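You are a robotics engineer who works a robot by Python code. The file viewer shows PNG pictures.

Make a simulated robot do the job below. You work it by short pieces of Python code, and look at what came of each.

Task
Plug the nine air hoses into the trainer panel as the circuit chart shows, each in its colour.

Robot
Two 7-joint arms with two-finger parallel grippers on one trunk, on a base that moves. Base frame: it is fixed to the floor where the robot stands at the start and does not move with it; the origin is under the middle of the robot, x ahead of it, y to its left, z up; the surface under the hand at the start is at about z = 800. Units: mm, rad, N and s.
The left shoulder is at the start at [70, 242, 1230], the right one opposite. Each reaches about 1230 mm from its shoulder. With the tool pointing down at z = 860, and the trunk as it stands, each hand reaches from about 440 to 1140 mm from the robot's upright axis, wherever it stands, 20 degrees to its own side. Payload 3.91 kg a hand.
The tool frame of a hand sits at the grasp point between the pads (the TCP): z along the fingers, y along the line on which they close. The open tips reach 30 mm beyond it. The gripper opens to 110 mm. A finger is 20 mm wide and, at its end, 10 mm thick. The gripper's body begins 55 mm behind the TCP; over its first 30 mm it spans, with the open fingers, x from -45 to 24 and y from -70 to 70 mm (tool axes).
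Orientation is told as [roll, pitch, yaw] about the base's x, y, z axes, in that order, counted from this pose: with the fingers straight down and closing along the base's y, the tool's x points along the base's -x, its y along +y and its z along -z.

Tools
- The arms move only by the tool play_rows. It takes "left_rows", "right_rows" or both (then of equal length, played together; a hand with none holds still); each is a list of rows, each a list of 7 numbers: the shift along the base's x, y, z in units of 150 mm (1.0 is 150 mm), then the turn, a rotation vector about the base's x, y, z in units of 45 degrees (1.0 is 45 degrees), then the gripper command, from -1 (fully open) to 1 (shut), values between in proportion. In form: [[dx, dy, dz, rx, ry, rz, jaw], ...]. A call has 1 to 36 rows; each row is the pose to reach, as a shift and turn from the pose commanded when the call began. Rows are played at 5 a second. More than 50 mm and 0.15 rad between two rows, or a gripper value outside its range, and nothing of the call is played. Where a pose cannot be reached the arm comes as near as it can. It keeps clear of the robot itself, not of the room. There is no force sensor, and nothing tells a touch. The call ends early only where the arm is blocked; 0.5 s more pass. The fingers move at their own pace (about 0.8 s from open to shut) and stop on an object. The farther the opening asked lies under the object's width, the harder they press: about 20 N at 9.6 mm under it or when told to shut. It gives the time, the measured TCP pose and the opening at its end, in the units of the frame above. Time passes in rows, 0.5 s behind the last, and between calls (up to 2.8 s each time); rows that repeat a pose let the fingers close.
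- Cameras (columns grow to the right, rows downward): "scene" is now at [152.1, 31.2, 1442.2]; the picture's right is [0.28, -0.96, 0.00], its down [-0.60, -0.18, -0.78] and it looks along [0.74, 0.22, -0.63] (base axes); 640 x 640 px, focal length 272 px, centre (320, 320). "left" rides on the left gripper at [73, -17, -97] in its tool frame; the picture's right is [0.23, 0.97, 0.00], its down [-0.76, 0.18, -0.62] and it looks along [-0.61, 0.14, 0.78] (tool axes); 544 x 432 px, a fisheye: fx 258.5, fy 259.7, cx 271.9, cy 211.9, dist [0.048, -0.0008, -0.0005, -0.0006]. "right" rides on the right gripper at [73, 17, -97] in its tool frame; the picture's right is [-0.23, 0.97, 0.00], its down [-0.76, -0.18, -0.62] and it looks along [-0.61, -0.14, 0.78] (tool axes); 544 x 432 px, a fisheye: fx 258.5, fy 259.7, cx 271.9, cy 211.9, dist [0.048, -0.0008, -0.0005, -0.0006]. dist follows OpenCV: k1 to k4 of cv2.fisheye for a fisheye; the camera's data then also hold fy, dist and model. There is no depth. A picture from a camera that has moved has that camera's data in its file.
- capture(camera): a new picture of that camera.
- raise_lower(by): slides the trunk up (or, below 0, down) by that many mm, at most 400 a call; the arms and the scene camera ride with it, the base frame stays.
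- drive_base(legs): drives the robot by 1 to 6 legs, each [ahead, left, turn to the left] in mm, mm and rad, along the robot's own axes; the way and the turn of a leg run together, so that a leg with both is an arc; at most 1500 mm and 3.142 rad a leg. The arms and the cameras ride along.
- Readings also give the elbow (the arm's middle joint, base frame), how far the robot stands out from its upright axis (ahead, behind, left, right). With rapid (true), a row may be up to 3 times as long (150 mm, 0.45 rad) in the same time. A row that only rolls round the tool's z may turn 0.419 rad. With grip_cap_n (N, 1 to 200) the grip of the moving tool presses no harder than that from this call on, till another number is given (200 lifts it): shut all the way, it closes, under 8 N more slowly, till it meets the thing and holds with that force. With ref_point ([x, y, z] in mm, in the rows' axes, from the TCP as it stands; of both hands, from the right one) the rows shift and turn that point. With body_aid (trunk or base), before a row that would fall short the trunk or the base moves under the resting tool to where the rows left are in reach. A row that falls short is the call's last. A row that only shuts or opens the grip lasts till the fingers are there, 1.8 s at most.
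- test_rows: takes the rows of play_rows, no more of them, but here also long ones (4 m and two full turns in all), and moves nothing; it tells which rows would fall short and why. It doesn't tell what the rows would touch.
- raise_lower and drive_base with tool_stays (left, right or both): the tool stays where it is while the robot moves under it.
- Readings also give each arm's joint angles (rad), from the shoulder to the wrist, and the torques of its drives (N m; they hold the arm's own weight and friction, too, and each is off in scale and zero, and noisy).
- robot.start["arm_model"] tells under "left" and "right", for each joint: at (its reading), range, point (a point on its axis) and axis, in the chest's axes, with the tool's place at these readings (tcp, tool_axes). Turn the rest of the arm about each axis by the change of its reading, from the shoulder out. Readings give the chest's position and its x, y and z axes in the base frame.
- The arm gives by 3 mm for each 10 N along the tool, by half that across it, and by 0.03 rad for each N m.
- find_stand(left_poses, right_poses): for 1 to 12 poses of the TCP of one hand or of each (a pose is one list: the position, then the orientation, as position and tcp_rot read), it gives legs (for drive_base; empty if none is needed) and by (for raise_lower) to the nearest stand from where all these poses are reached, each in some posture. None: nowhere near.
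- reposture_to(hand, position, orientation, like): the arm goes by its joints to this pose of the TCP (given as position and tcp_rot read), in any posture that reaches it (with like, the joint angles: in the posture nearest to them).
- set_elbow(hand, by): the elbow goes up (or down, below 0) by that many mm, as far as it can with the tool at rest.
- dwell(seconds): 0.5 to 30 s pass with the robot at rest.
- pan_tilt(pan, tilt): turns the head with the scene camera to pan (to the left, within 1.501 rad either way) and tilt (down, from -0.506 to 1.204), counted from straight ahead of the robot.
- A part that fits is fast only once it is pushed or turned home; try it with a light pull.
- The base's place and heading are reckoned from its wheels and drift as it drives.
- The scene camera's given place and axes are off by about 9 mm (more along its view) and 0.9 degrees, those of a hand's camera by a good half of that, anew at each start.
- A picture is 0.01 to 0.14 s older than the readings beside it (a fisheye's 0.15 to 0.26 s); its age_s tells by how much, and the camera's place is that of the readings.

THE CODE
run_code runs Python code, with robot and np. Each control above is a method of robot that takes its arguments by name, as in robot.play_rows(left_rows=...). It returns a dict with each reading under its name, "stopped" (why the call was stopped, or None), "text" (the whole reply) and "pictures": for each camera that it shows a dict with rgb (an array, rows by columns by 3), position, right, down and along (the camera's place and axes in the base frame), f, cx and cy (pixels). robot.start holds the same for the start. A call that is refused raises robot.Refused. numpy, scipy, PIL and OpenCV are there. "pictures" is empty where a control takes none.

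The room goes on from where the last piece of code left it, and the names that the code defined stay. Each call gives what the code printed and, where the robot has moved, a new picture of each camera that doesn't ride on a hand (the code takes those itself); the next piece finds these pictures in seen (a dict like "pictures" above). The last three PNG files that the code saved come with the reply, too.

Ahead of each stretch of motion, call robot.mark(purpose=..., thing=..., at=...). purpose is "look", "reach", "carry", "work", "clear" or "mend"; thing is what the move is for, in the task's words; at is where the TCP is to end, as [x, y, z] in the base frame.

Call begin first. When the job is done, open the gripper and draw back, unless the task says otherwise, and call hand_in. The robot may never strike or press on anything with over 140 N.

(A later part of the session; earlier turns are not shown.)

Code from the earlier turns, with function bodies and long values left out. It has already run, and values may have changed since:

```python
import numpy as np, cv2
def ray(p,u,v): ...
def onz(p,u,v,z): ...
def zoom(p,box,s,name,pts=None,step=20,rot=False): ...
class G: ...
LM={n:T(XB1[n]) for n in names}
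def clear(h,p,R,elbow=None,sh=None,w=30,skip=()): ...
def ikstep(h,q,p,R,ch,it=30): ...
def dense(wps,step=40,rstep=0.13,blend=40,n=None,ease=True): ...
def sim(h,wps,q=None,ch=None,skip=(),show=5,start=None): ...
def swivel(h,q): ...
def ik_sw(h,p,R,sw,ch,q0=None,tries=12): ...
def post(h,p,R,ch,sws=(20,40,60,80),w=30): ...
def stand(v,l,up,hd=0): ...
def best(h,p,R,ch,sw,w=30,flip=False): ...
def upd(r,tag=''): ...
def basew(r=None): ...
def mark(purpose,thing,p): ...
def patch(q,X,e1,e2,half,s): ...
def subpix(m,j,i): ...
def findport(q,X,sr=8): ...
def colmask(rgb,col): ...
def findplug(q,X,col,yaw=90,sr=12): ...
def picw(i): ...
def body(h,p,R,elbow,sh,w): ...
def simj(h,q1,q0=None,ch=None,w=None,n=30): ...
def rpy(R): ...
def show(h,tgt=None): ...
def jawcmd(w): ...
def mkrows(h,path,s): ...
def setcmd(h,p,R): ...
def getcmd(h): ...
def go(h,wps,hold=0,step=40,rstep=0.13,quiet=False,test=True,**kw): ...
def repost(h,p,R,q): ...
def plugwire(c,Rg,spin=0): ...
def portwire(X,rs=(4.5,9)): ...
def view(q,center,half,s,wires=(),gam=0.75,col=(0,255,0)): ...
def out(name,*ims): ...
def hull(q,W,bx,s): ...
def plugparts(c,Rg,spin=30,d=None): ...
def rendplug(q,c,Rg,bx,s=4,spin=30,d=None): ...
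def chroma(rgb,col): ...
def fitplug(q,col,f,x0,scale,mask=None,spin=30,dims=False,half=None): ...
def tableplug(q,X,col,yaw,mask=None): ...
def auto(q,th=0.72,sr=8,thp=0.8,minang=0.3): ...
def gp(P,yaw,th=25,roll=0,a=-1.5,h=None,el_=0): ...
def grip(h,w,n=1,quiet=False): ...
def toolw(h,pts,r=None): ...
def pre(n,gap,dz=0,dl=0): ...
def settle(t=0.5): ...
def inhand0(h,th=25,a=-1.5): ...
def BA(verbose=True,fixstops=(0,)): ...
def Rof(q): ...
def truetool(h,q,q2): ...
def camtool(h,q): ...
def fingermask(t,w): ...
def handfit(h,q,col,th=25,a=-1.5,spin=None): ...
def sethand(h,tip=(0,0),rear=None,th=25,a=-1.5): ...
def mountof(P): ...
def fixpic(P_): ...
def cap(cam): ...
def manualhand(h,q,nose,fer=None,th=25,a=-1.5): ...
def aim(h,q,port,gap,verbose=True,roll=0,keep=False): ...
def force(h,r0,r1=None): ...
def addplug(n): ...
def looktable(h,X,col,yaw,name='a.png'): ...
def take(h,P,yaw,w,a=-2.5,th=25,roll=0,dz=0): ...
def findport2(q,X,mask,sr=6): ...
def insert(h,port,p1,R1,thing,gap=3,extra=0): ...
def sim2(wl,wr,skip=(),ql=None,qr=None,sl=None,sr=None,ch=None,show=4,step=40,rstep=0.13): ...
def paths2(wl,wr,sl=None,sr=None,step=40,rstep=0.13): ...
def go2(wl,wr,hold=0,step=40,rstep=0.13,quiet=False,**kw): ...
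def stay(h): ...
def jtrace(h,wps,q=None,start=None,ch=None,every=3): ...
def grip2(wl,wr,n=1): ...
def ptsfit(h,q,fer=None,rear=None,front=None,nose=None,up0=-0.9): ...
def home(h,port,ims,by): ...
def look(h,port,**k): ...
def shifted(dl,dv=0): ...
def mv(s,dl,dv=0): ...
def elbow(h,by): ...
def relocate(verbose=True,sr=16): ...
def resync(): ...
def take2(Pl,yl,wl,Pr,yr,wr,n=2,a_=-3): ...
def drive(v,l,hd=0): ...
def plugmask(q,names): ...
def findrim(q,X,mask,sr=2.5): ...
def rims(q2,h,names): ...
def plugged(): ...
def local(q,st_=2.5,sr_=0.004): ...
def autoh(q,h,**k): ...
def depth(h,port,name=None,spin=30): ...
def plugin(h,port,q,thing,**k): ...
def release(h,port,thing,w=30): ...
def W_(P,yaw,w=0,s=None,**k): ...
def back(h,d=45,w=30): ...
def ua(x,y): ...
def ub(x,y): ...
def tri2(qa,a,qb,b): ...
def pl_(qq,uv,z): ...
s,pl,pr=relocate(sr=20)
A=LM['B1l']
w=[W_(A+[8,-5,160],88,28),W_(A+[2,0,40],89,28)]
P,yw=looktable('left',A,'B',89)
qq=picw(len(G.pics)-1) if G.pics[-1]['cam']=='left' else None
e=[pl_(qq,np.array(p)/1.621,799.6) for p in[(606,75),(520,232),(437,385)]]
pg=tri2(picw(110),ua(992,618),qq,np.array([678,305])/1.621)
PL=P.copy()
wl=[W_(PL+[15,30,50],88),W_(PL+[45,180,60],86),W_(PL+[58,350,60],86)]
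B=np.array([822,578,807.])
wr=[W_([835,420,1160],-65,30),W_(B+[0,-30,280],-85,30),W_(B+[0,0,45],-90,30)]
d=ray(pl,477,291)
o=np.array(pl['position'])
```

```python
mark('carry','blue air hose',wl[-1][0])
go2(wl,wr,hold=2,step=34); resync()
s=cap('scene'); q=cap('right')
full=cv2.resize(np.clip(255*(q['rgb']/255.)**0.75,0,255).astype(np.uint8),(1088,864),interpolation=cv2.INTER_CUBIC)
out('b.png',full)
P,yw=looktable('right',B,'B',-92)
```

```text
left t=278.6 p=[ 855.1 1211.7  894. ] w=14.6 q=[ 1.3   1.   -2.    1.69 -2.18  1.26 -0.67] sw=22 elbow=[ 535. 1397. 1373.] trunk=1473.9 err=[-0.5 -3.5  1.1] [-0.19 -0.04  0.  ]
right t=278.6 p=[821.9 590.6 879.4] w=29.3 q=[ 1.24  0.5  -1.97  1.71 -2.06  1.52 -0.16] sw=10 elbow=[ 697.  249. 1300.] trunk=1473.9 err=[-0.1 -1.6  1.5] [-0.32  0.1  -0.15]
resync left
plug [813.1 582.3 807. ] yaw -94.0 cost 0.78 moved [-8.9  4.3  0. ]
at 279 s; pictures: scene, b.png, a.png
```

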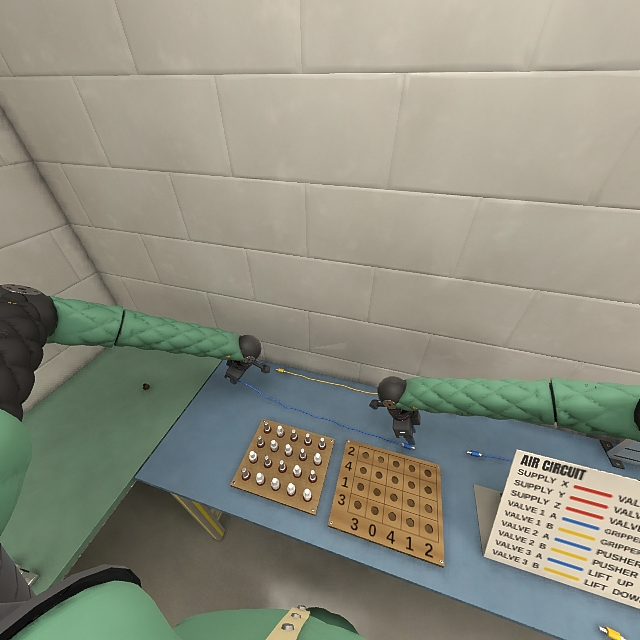

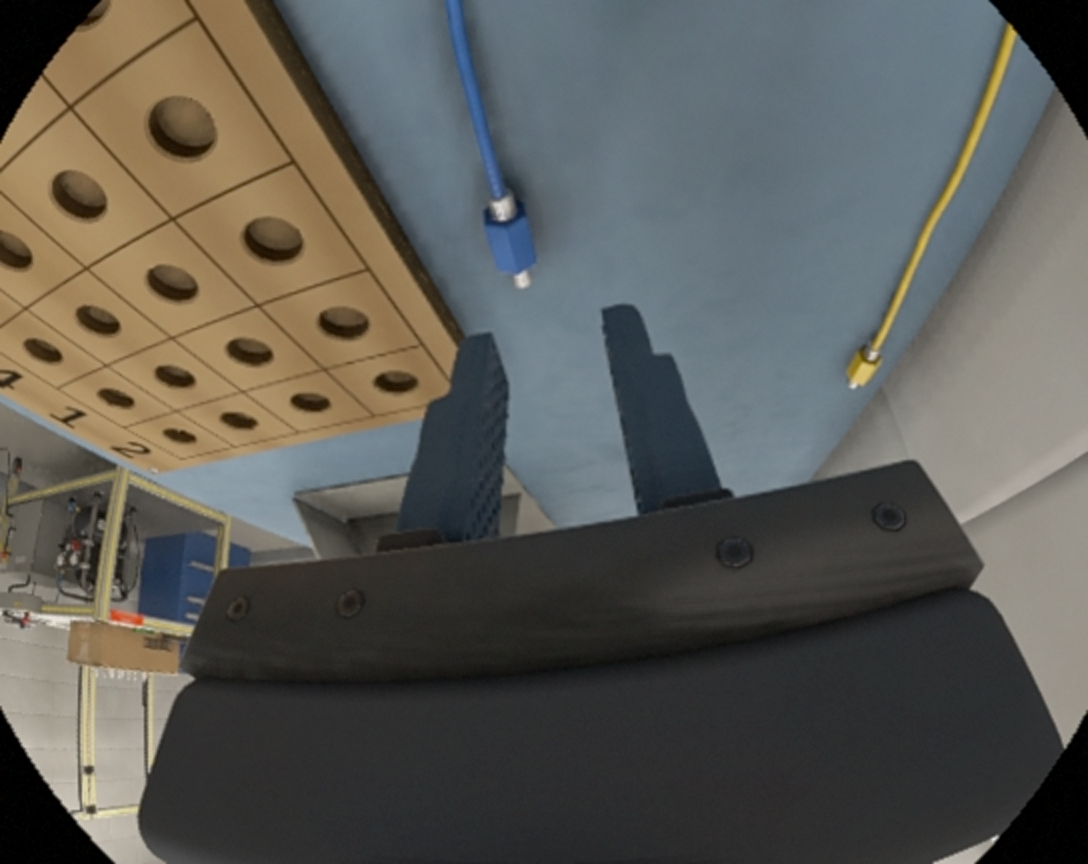

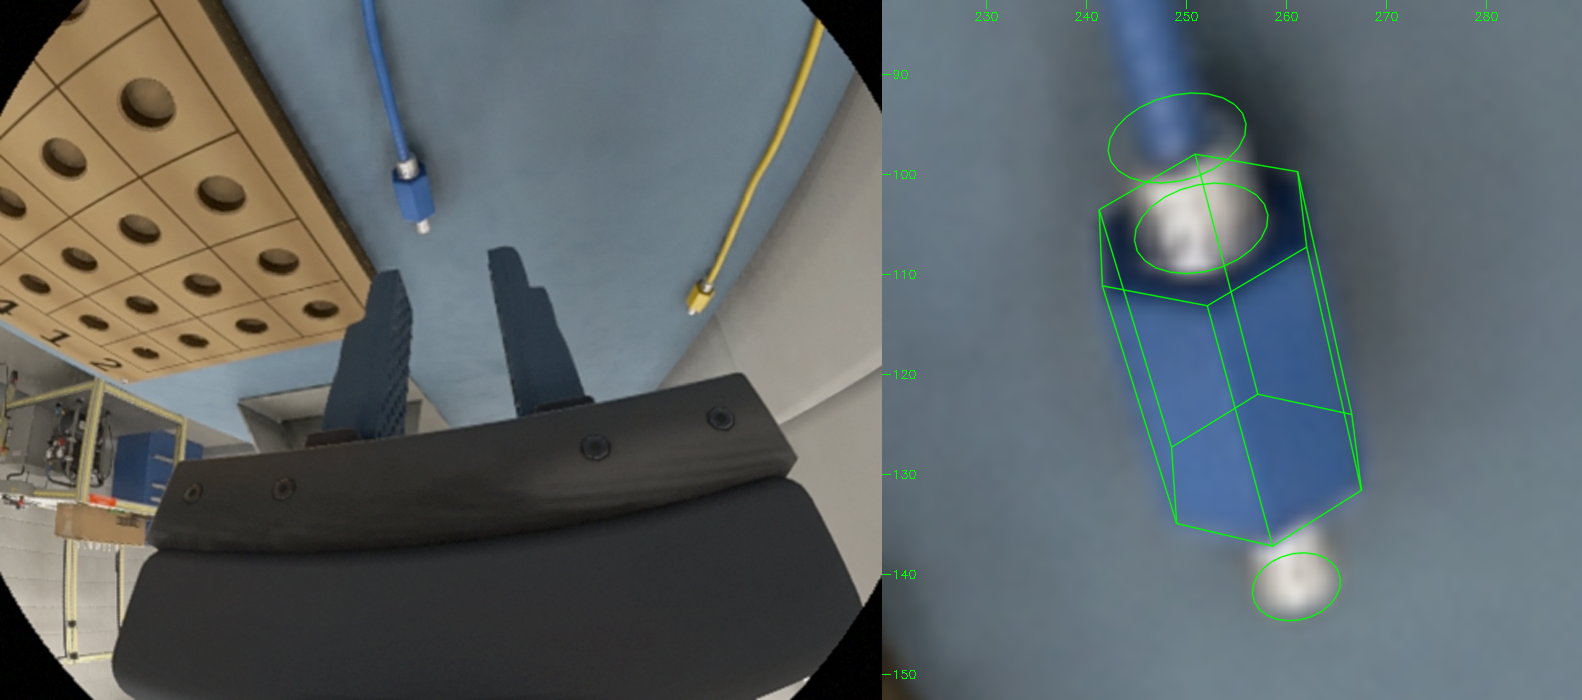

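```python
qq=picw(len(G.pics)-1)
print('edge',[pl_(qq,np.array(p)/2,799.6) for p in[(278,0),(370,160),(465,330)]])
r=sim2([stay('left')],[W_(P+[1,0,0],-92,28,a=-3)],show=5)
L=basew()[1]
wl=[W_([860,1200,980],80),W_([860,1080,1130],65),W_([858,L+265,1205],50)]
wr=[W_(P+[15,15,150],-88),W_([850,510,1150],-70),W_([855,L-300,1205],-50)]
r=sim2(wl,wr,ql=r[0],qr=r[1],sl=r[2],sr=r[3],show=5)
d=-196-L; ch=shifted(d)
wl2=[W_([855,-130,1190],35),W_(pre('2A',38,170,15),15),W_(pre('2A',30,45),0),W_(pre('2A',22),0),W_(pre('2A',11,0,1),0,s=.5)]
wr2=[W_([850,-610,1190],-35),W_(pre('PO',40,90,-20),-15),W_(pre('PO',30,20),0),W_(pre('PO',24),0),W_(pre('PO',11,0,1),0,s=.5)]
r=sim2(wl2,wr2,ql=r[0],qr=r[1],sl=mv(r[2],d),sr=mv(r[3],d),ch=ch,show=7)
```

```text
edge [array([ 740.6, 1429.6]), array([ 708.2, 1752.4]), array([ 444.5, 3125.1])]
left q [ 1.29  0.98 -1.99  1.67 -2.17  1.26 -0.68] err 0.1 lim 0.57 | finger/table 64@0, housing/wall 105@0, wrist/wall 108@0, housing/pegs 121@0, flange/wall 126@0
right q [ 1.18  0.46 -1.98  1.63 -2.08  1.48 -0.14] err 0.0 lim 0.51 | finger/table 2@1, finger/board 10@1, forearm/AIR 51@1, housing/board 57@1, housing/table 70@1
rows 2 arm-arm (325, 'upper', 'upper', 1) plug distance 641 642
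left q [ 1.68  0.89 -1.85  2.14 -1.99  1.61 -0.99] err 0.2 lim 0.37 | finger/table 73@0, housing/wall 104@3, wrist/wall 108@0, housing/pegs 126@0, flange/wall 127@0
right q [ 1.72  0.97 -1.9   2.16 -2.    1.57 -1.04] err 0.2 lim 0.33 | finger/board 13@0, finger/table 15@0, forearm/AIR 59@0, housing/board 70@0, housing/table 83@0
rows 14 arm-arm (269, 'cam', 'cam', 9) plug distance 561 638
left q [ 1.39  0.25 -2.01  1.72 -2.32  1.18 -1.38] err 0.1 lim 0.37 | finger/plug2P 23@14, finger/valve 26@15, housing/top 30@15, cam/PEG 30@14, finger/top 46@11, finger/supply 50@15, housing/plugLU 51@15
right q [ 1.57  1.15 -2.07  2.02 -2.24  0.91 -1.98] err 0.1 lim 0.33 | finger/top 27@15, housing/gadget 35@15, finger/gadget 47@15, finger/valve 55@15, housing/top 56@15, finger/plate 58@15, housing/plate 62@15
rows 16 arm-arm (147, 'wrist', 'wrist', 9) plug distance 294 556
at 279 s; pictures: none, as the robot has not moved
```

```python
e=[np.round(onz(qq,p[0]/2,p[1]/2,799.6),1) for p in[(278,0),(370,160),(465,330)]]; print(e)
assert max(x[0] for x in e)<784
mark('reach','blue air hose',gp(P,-92,a=-3)[0])
take('right',P+[1,0,0],-93,28,a=-3)
mark('carry','blue air hose',wr2[-1][0])
go2(wl,wr)
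drive(166,-196)
s,pl,pr=relocate(sr=20)
zoom(s,(250,250,640,600),3.2,'a.png'); out('b.png',pl['rgb'],pr['rgb'])
```

```text
[array([779.6, 675.9, 799.6]), array([780.1, 621. , 799.6]), array([779.2, 528.9, 799.6])]
right t=279.9 p=[815.7 596.1 832.6] w=28.0 q=[ 1.18  0.47 -1.97  1.64 -2.08  1.48 -0.12] sw=9 elbow=[ 697.  263. 1273.] trunk=1473.9 err=[ 0.8 -1.9 -0.3] [-0.08  0.21 -0.35]
right t=280.8 p=[816.  595.7 832.3] w=14.7 q=[ 1.18  0.47 -1.97  1.64 -2.08  1.48 -0.12] sw=9 elbow=[ 697.  263. 1273.] trunk=1473.9 err=[ 1.1 -2.3 -0.6] [-0.08  0.32 -0.4 ]
left t=284.7 p=[ 849.9  969.9 1231. ] w=14.6 q=[ 1.7   0.9  -1.86  2.16 -1.99  1.61 -0.98] sw=10 elbow=[ 592. 1362. 1509.] trunk=1471.8 err=[1.  1.2 0.1] [ 0.24 -0.4  -0.14]
right t=284.7 p=[ 846.2  423.9 1229.5] w=14.7 q=[ 1.73  0.98 -1.89  2.18 -2.    1.58 -1.03] sw=10 elbow=[ 566.   45. 1512.] trunk=1471.8 err=[ 0.3 -1.5 -1.4] [-0.21 -0.17 -0.17]
base [ 1.67775e+02 -1.97972e+02  1.00000e-03]
scene 135 2A:0.94[9.6 9.2] GC:0.96[10.9  9.3] GO:0.94[9.9 8.2] PO:0.96[15.1 11.5] Y3r:0.97[0.2 9.7 0.2]
left 136 Y3r:0.97[ 3.1 10.7  1.2]
right 137 PI:0.93[13.2 16.1] PO:0.90[18.4 16.8]
base [ 1.60876e+02 -1.99092e+02 -7.00000e-03] n 8 rms px 0.38
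at 291 s; pictures: scene, a.png, b.png
```

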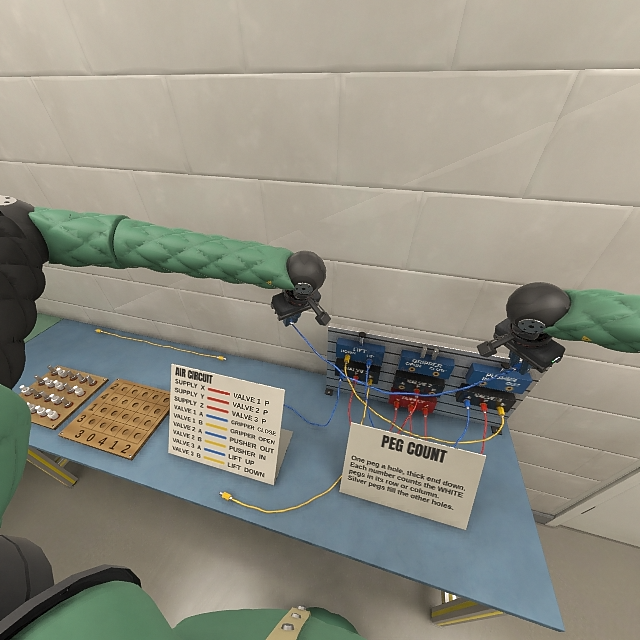

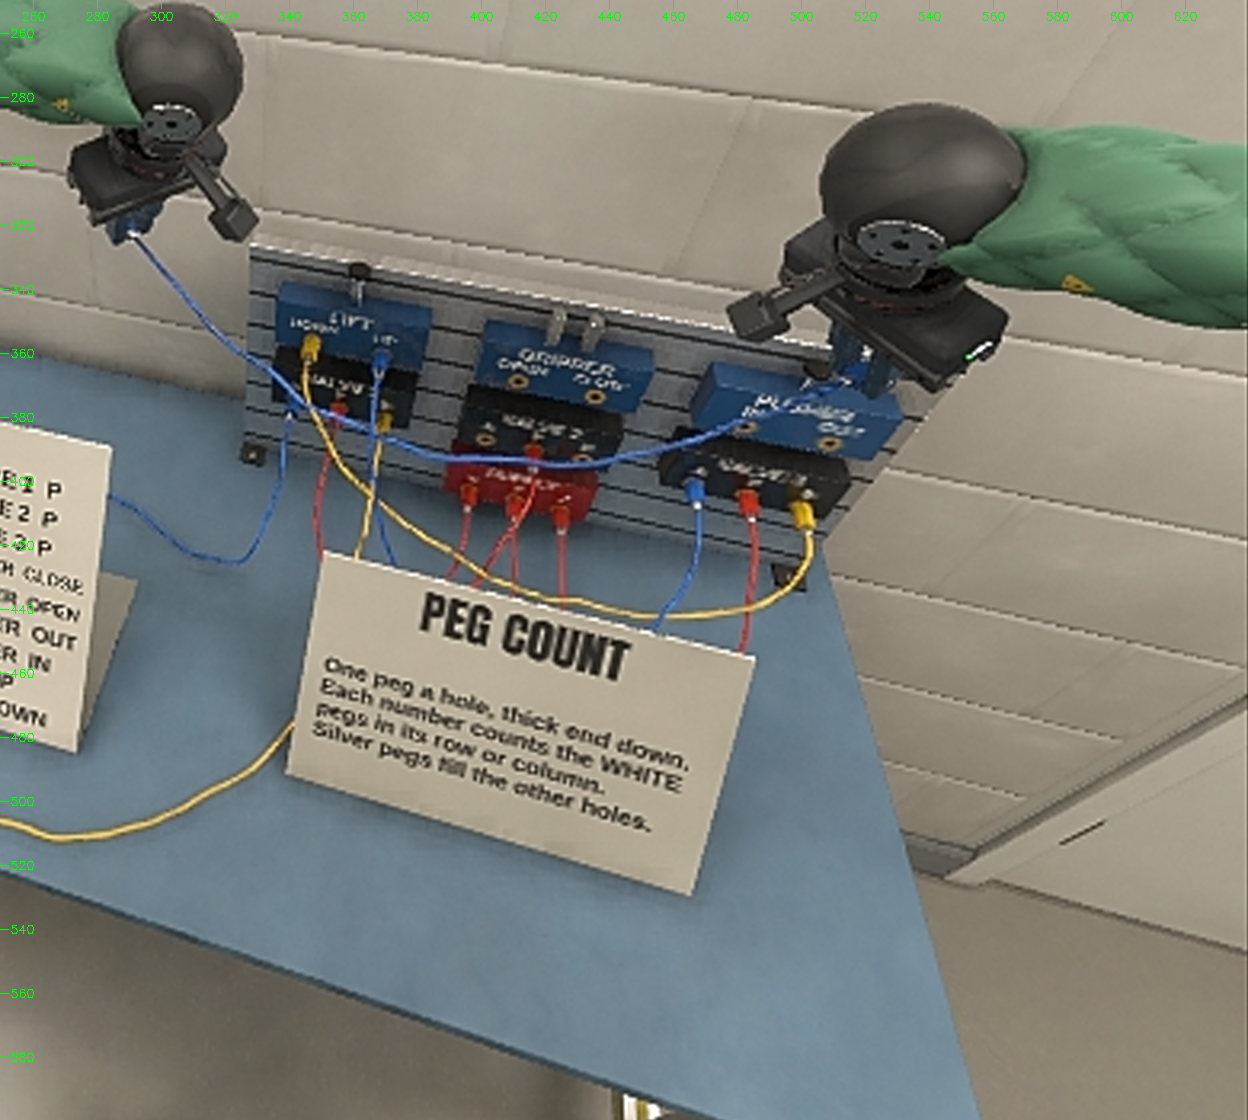

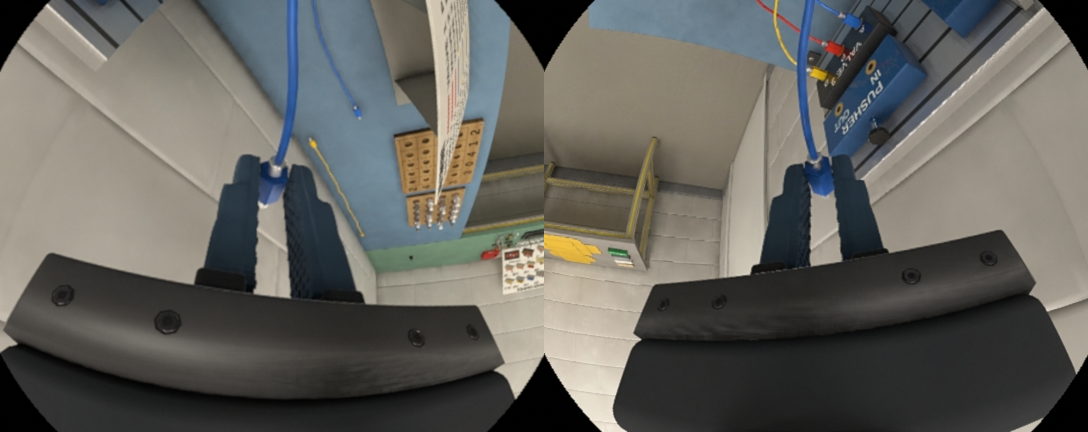

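```python
r=sim2(wl2,wr2,show=5,step=32)
go2(wl2,wr2,hold=3,step=32); resync()
sethand('left',(0.2,-0.6),a=-3.); sethand('right',(-0.4,-0.6),a=-3)
p1,R1,qR=look('right','PO'); p1,R1,qL=look('left','2A',name='b.png')
s=cap('scene'); zoom(s,(290,250,590,520),4,'c.png');
```

```text
left q [ 1.4   0.28 -2.01  1.73 -2.32  1.16 -1.38] err 0.2 lim 0.37 | finger/plug2P 23@17, finger/valve 26@18, housing/top 30@18, cam/PEG 31@17, finger/top 45@14
right q [ 1.57  1.11 -2.05  2.   -2.23  0.92 -1.98] err 0.3 lim 0.35 | finger/top 27@18, housing/gadget 35@18, finger/gadget 47@18, finger/valve 55@18, housing/top 56@18
rows 19 arm-arm (144, 'wrist', 'wrist', 11) plug distance 292 559
left t=295.9 p=[ 875.2 -293.8  967.5] w=14.6 q=[ 1.4   0.29 -2.01  1.75 -2.32  1.18 -1.37] sw=13 elbow=[ 750.  160. 1367.] trunk=1471.2 err=[-0.3  1.2 -0.8] [-0.05  0.13 -0.  ]
right t=295.9 p=[ 873.9 -578.3 1065.7] w=14.7 q=[ 1.57  1.12 -2.04  2.03 -2.24  0.93 -1.97] sw=16 elbow=[ 484. -919. 1452.] trunk=1471.2 err=[-0.4 -0.3  2.4] [ 0.1  -0.1  -0.04]
right 138 2B:0.98/1.0[0.3 1.4] GC:0.98/1.0[0.1 1. ] PI:0.99/1.0[0.6 1.3] PO:0.99/0.3[1.4 1.2]
4 ports rms 0.09; seen-cmd [-2.6 -0.9  1.9] [ 0.1 -0.2 -0.2]; tip-port [-12.   -0.4   1.4]; axis deg [-0.2  0.2]
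left 139 2A:0.98/0.3[1.3 1. ] 2B:0.99/1.0[2.2 1.3]
8 ports rms 0.11; seen-cmd [-2.2 -0.8 -0.7] [ 0.1  0.3 -0. ]; tip-port [-11.8   0.4  -1.5]; axis deg [-0.  -0.3]
at 296 s; pictures: scene, a.png, b.png, c.png
```

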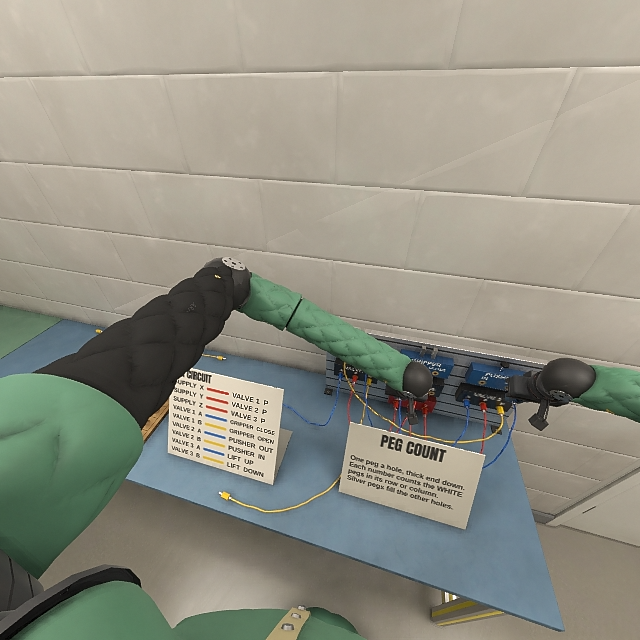

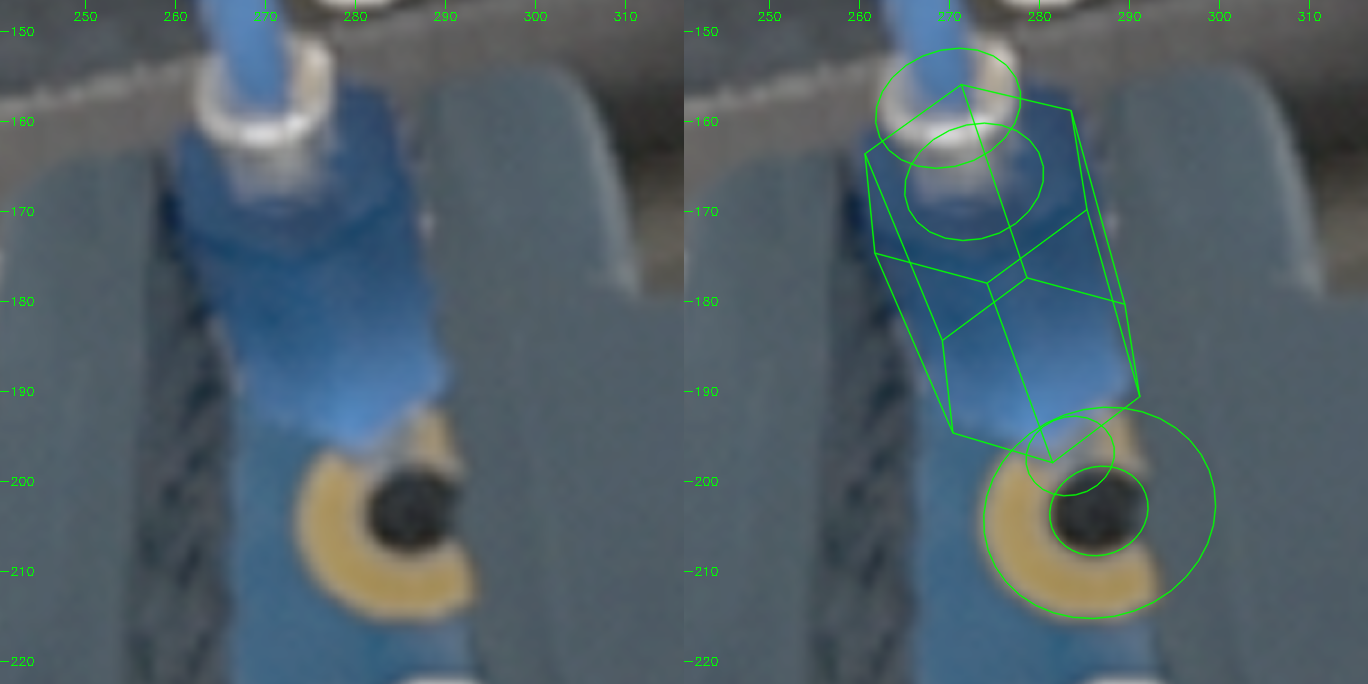

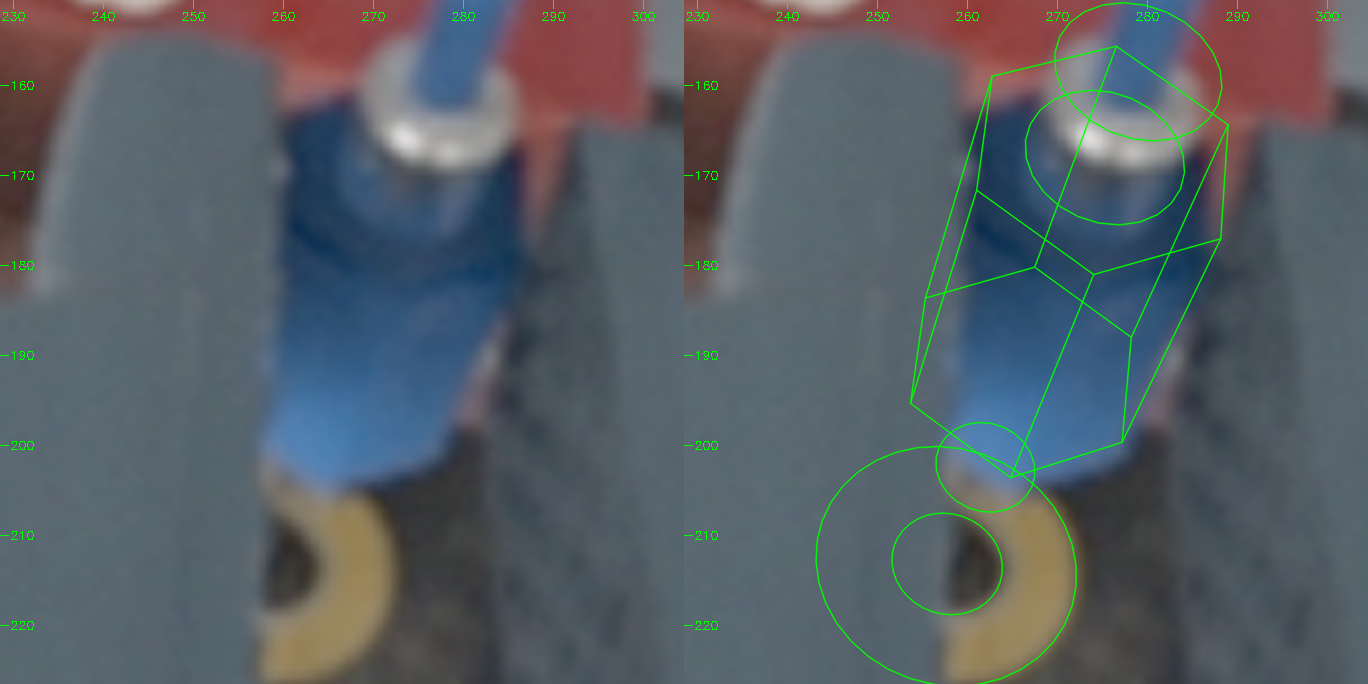

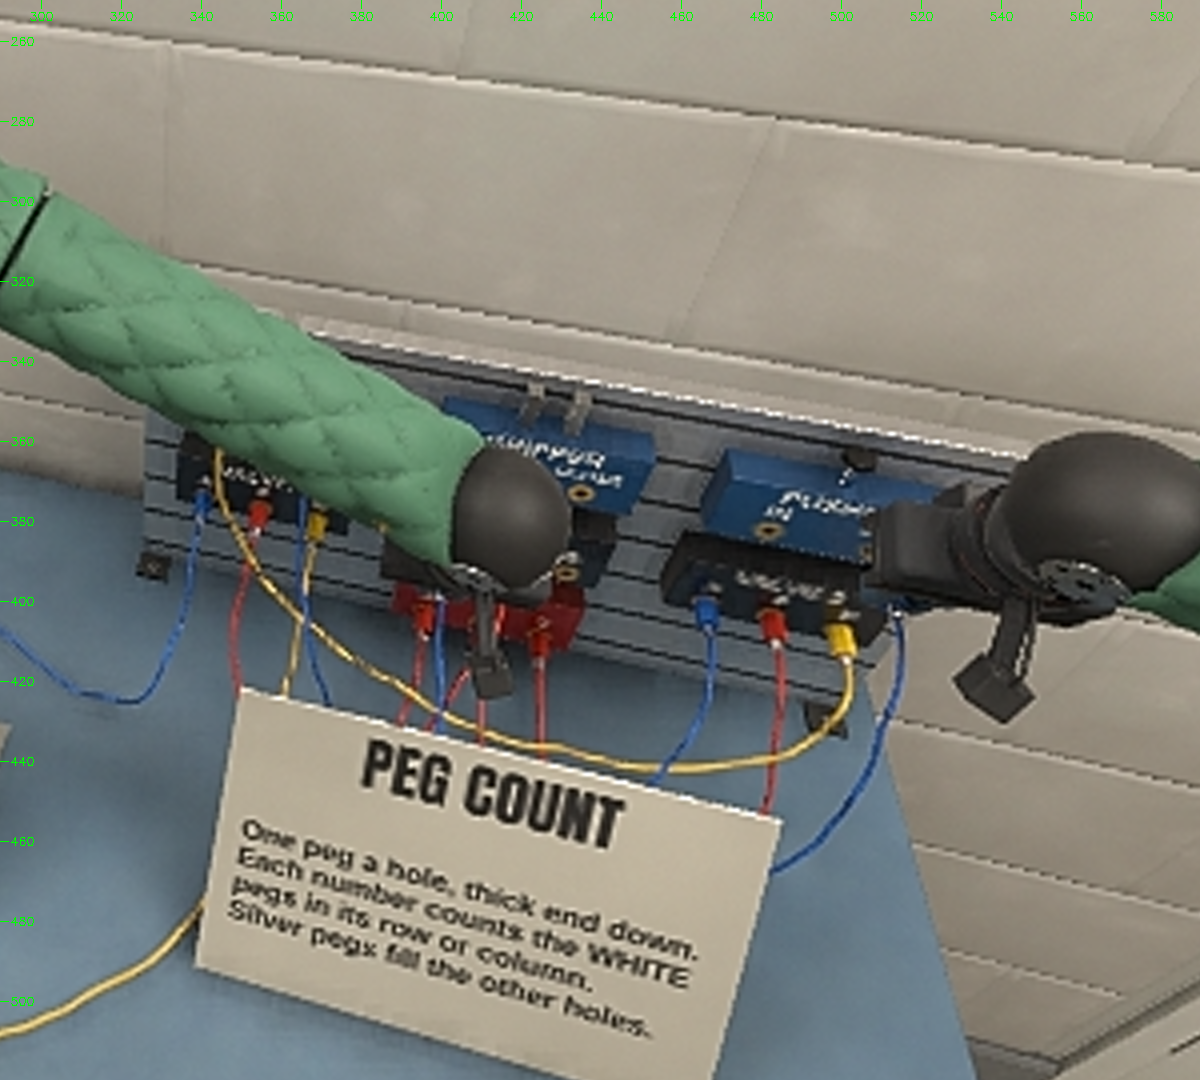

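```python
ptsfit('right',qR,(270.0,162.8),(273,175),(280.3,196.6),(283,199.8))
ok=plugin('right','PO',qR,'blue air hose'); print(ok)
```

```text
fwd,side,up,yaw,pitch,spin [ 1.4 -0.4 -0.9 -0.3  0.2  1.7] cost 0.4
right 138 2B:0.98/1.0[0.3 1.4] GC:0.98/1.0[0.1 1. ] PI:0.99/1.0[0.6 1.3] PO:0.99/0.3[1.4 1.2]
4 ports rms 0.09; seen-cmd [-2.6 -0.9  1.9] [ 0.1 -0.2 -0.2]; tip-port [-13.6  -0.6   1.2]; axis deg [-0.5  0.4]
right 141 2B:0.98/1.0[-1.3  1.9] GC:0.98/1.0[-1.4  1.2] PI:0.98/1.0[-0.4  1.5]
6 ports rms 0.07; seen-cmd [-1.1 -0.6  0.6] [ 0.2  0.  -0. ]; tip-port [-1.7  0.5 -1.5]; axis deg [-0.  -0.2]
right 142 2B:0.98/1.0[-0.7  1.5] GC:0.98/1.0[-0.8  0.7] PI:0.98/1.0[0.4 1. ]
6 ports rms 0.07; seen-cmd [-0.8 -0.6  0.4] [ 0.2  0.  -0. ]; tip-port [-2.7  0.  -0.2]; axis deg [-0.  -0.2]
6 ports rms 0.04; seen-cmd [-3.1 -0.7  0.7] [0.2 0.3 0.1]; tip-port [6.5 0.  0.2]; axis deg [ 0.1 -0.5]
  force [ 2.9 -1.1 -0.5]
7 ports rms 0.11; seen-cmd [-7.  -0.4  0.5] [ 0.1  1.  -0.1]; tip-port [13.7  0.1 -0.6]; axis deg [-0.1 -1.2]
  force [18.7  0.8 -0. ]
7 ports rms 0.10; seen-cmd [ 0.7 -0.4 -0.2] [ 0.1 -0.1 -0.1]; tip-port [13.6  0.1 -0.5]; axis deg [-0.2 -0.1]
  pull [-5.4  2.3  1.7] moved -0.1 w 14.7
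True
at 303 s; pictures: scene, b.png, a.png
```

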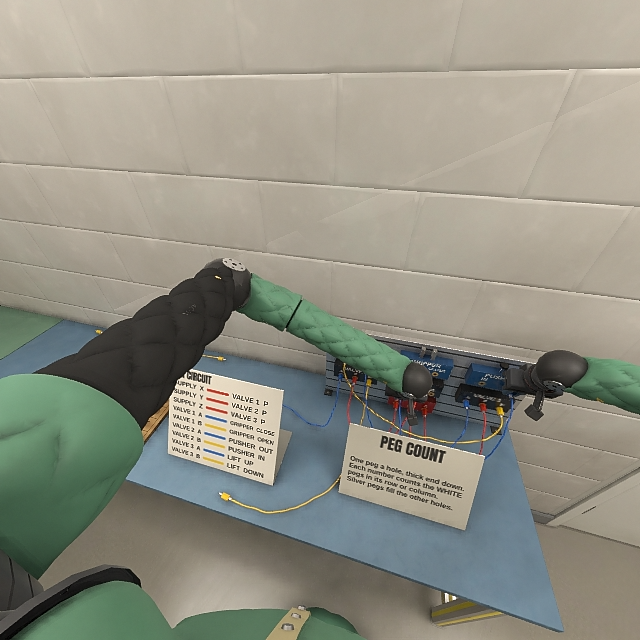

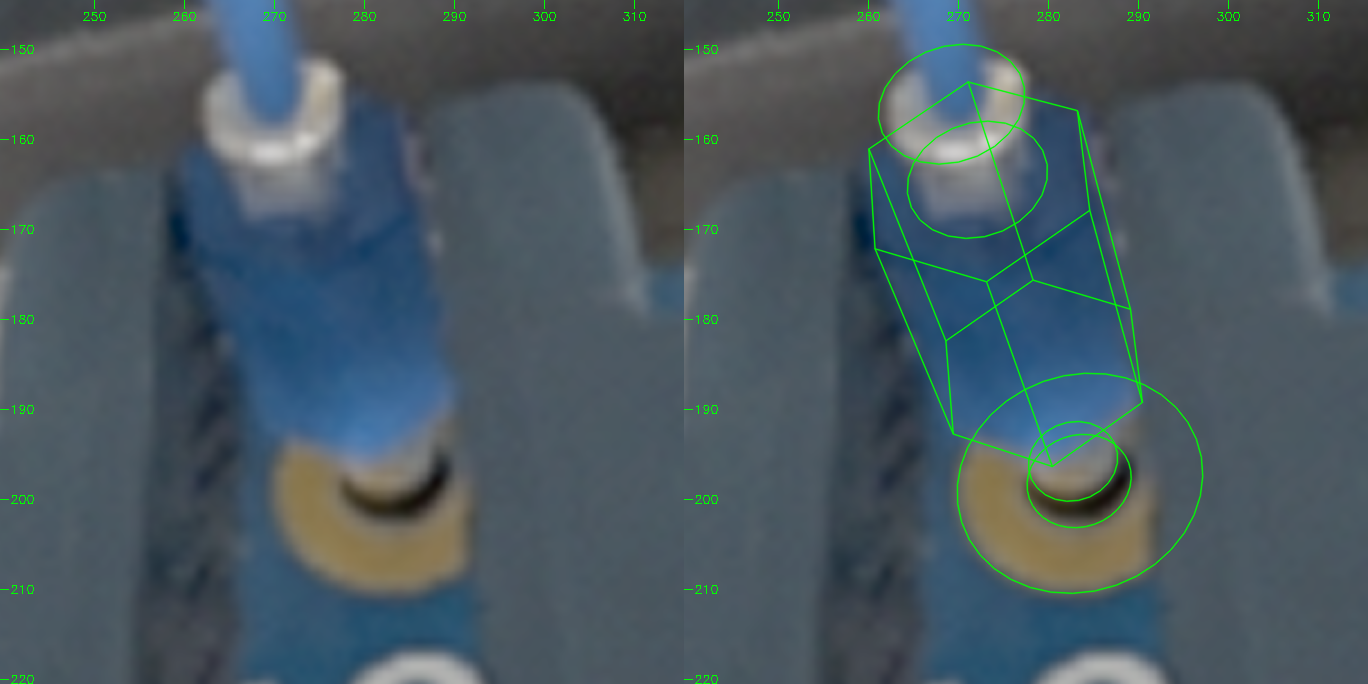

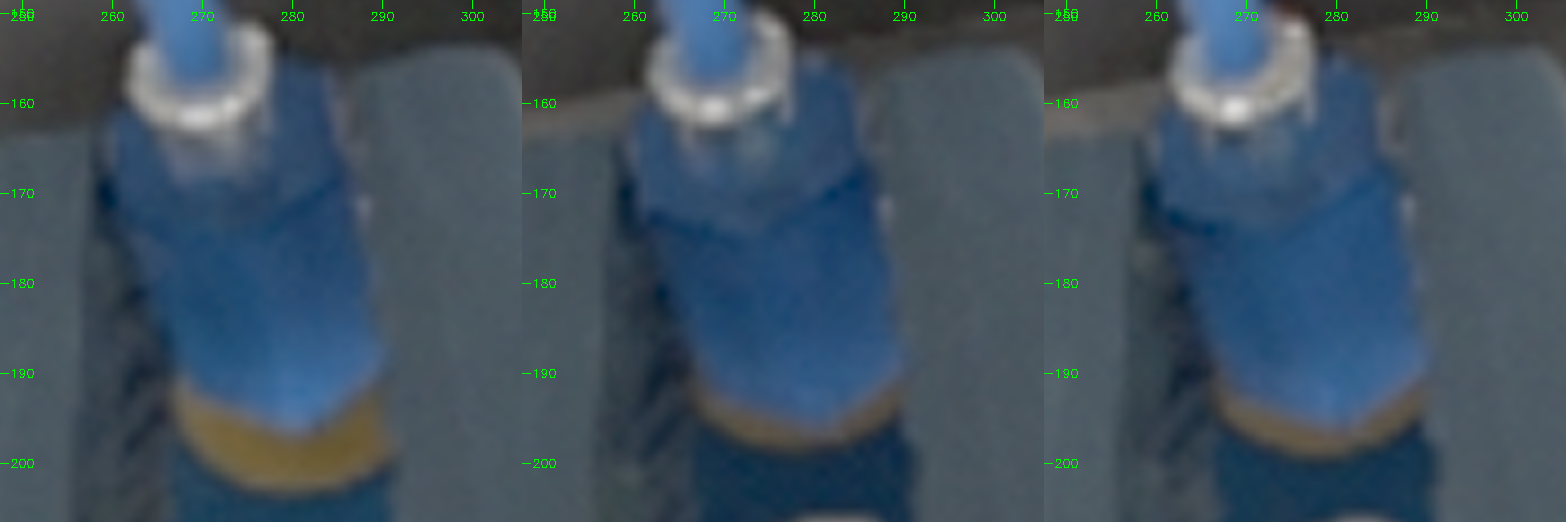

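```python
release('right','PO','blue air hose')
qL=cap('left')
ptsfit('left',qL,(276.5,169.4),(273,182.9),(265,205.2),None)
ok=plugin('left','2A',qL,'blue air hose'); print(ok)
```

```text
rims ['3P', '2P', '3A', 'PO'] ports ['2B', 'GC', 'PI']
fwd,side,up,yaw,pitch,spin [ 5.   0.1 -0.6  0.6 -0.7 -1.6] cost 1.5
left 147 2A:0.98/0.3[0.4 0.8] 2B:0.99/1.0[1.3 1. ]
8 ports rms 0.10; seen-cmd [-1.9 -1.1 -0.4] [ 0.1  0.3 -0. ]; tip-port [-9.6  0.3 -1.5]; axis deg [ 0.6 -1.1]
left 148 2B:0.99/1.0[1.4 1.7]
7 ports rms 0.07; seen-cmd [-1.  -0.3 -1.2] [-0.1  0.1 -0. ]; tip-port [-2.   0.7 -0.6]; axis deg [-0.3  0.3]
7 ports rms 0.08; seen-cmd [-4.9 -0.6 -0.4] [-0.   0.6 -0. ]; tip-port [ 4.9 -0.3  0.5]; axis deg [-0.3 -0.2]
  force [10.2 -3.1  0.5]
7 ports rms 0.07; seen-cmd [-6.9 -0.4 -0.2] [-0.   1.  -0.1]; tip-port [14.2 -0.1  0.4]; axis deg [-0.3 -0.6]
  force [18.5 -1.6  1.6]
7 ports rms 0.07; seen-cmd [ 0.7 -0.2 -0.4] [-0.2 -0.  -0.1]; tip-port [14.1  0.1  0.9]; axis deg [-0.3  0.4]
  pull [-4.2  1.3 -0.3] moved -0.04 w 14.7
True
at 310 s; pictures: scene, c.png, b.png, a.png
```

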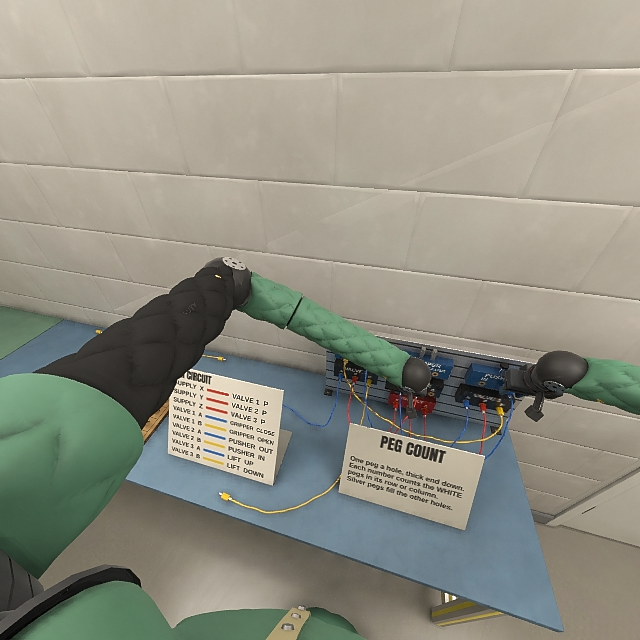

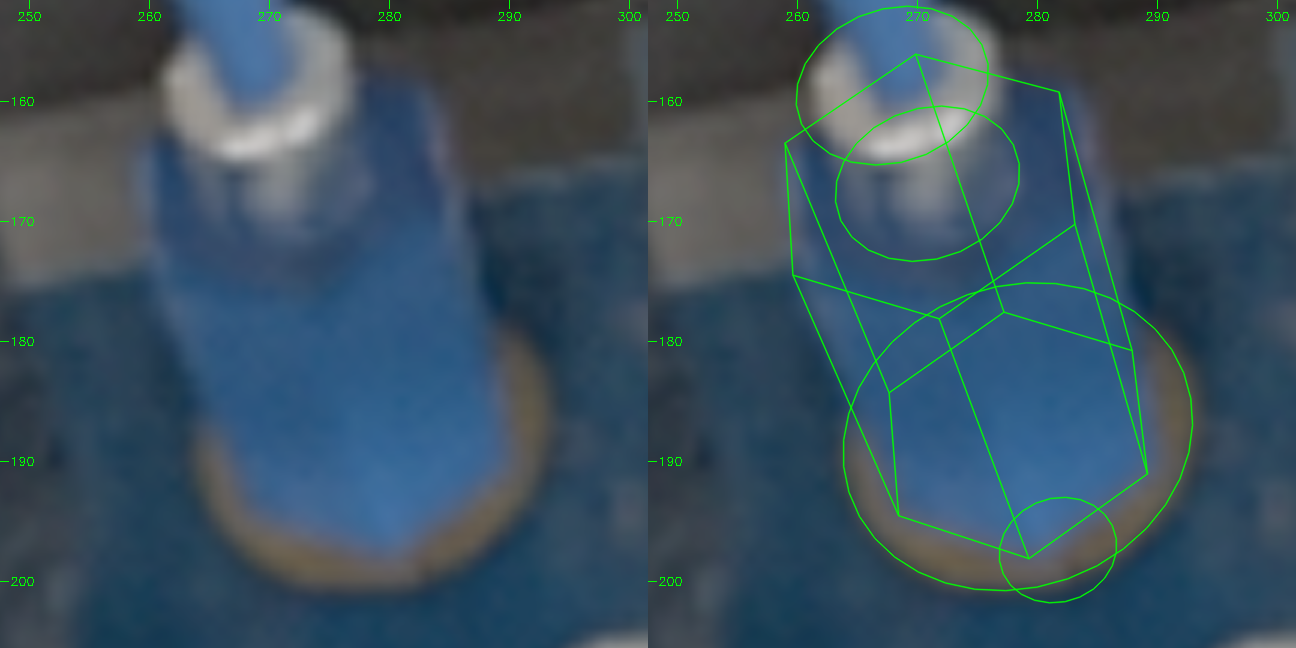

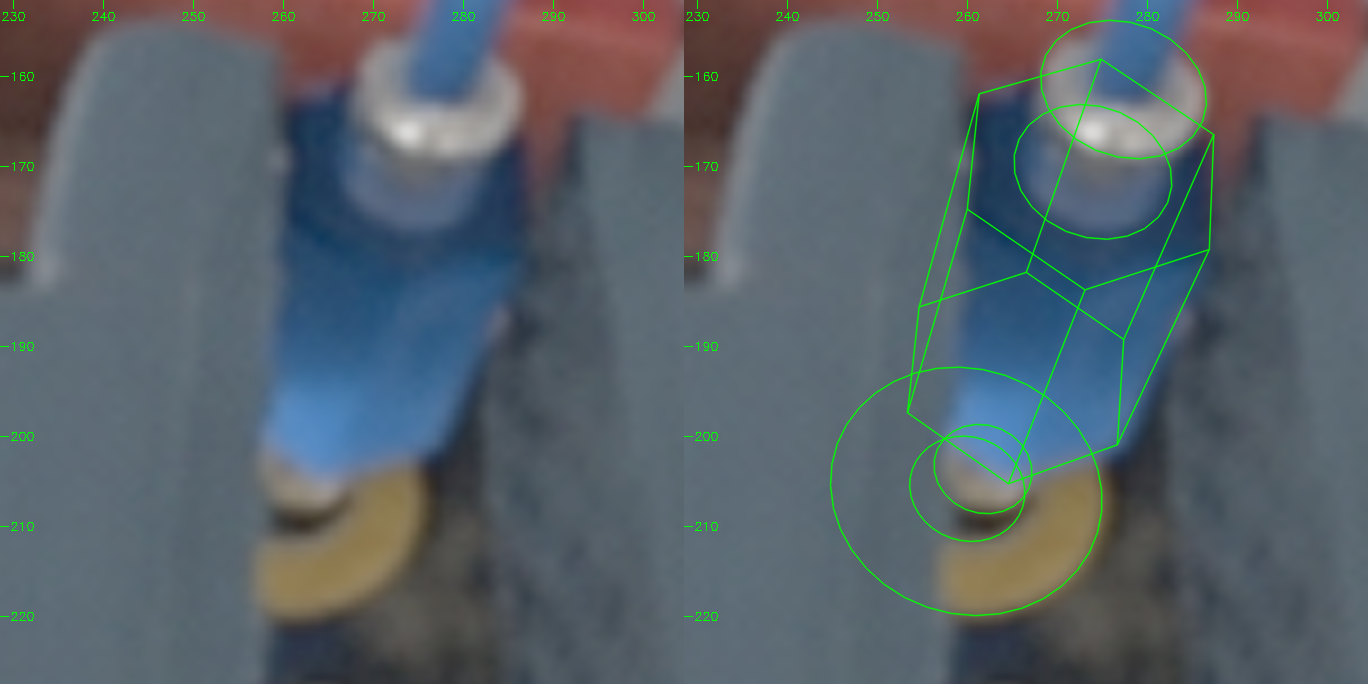

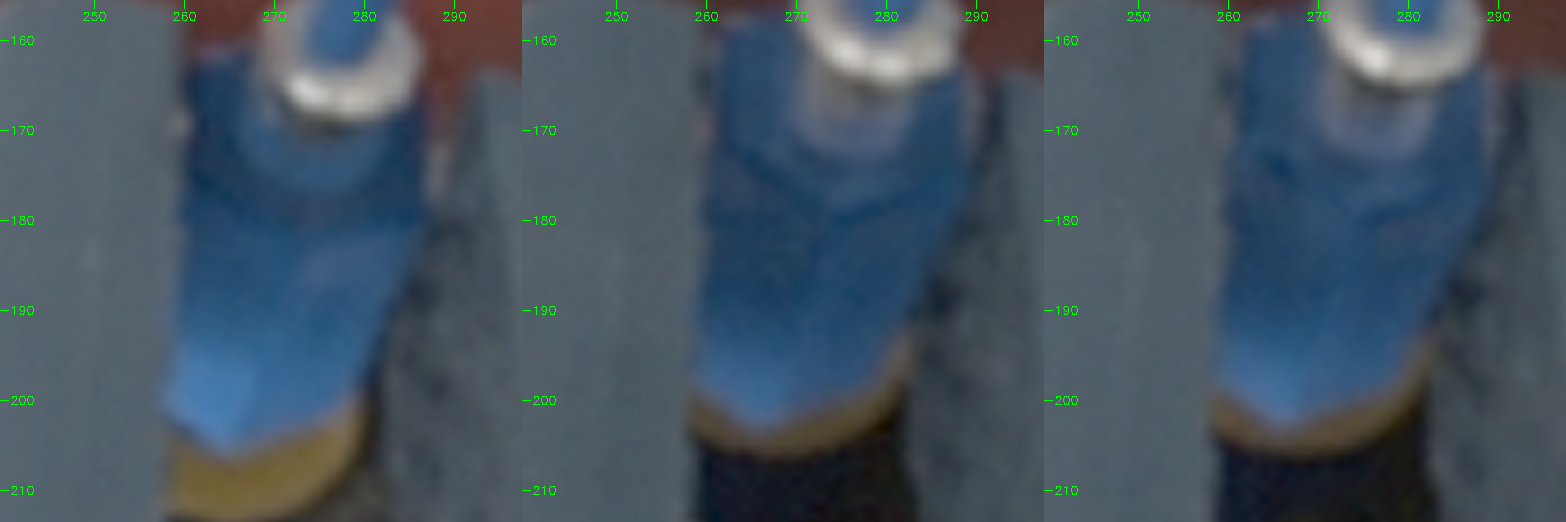

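```python
ids=[i for i,p in enumerate(G.pics) if p['cam']=='left']; print(ids[-16:])
a=picw(ids[-1]); 
out('a.png',*[view(picw(i),(270,190),24,11,gam=0.55) for i in(108,126,ids[-1])])
```

```text
[116, 122, 123, 124, 125, 126, 127, 129, 131, 136, 139, 147, 148, 149, 150, 151]
at 310 s; pictures: a.png
```

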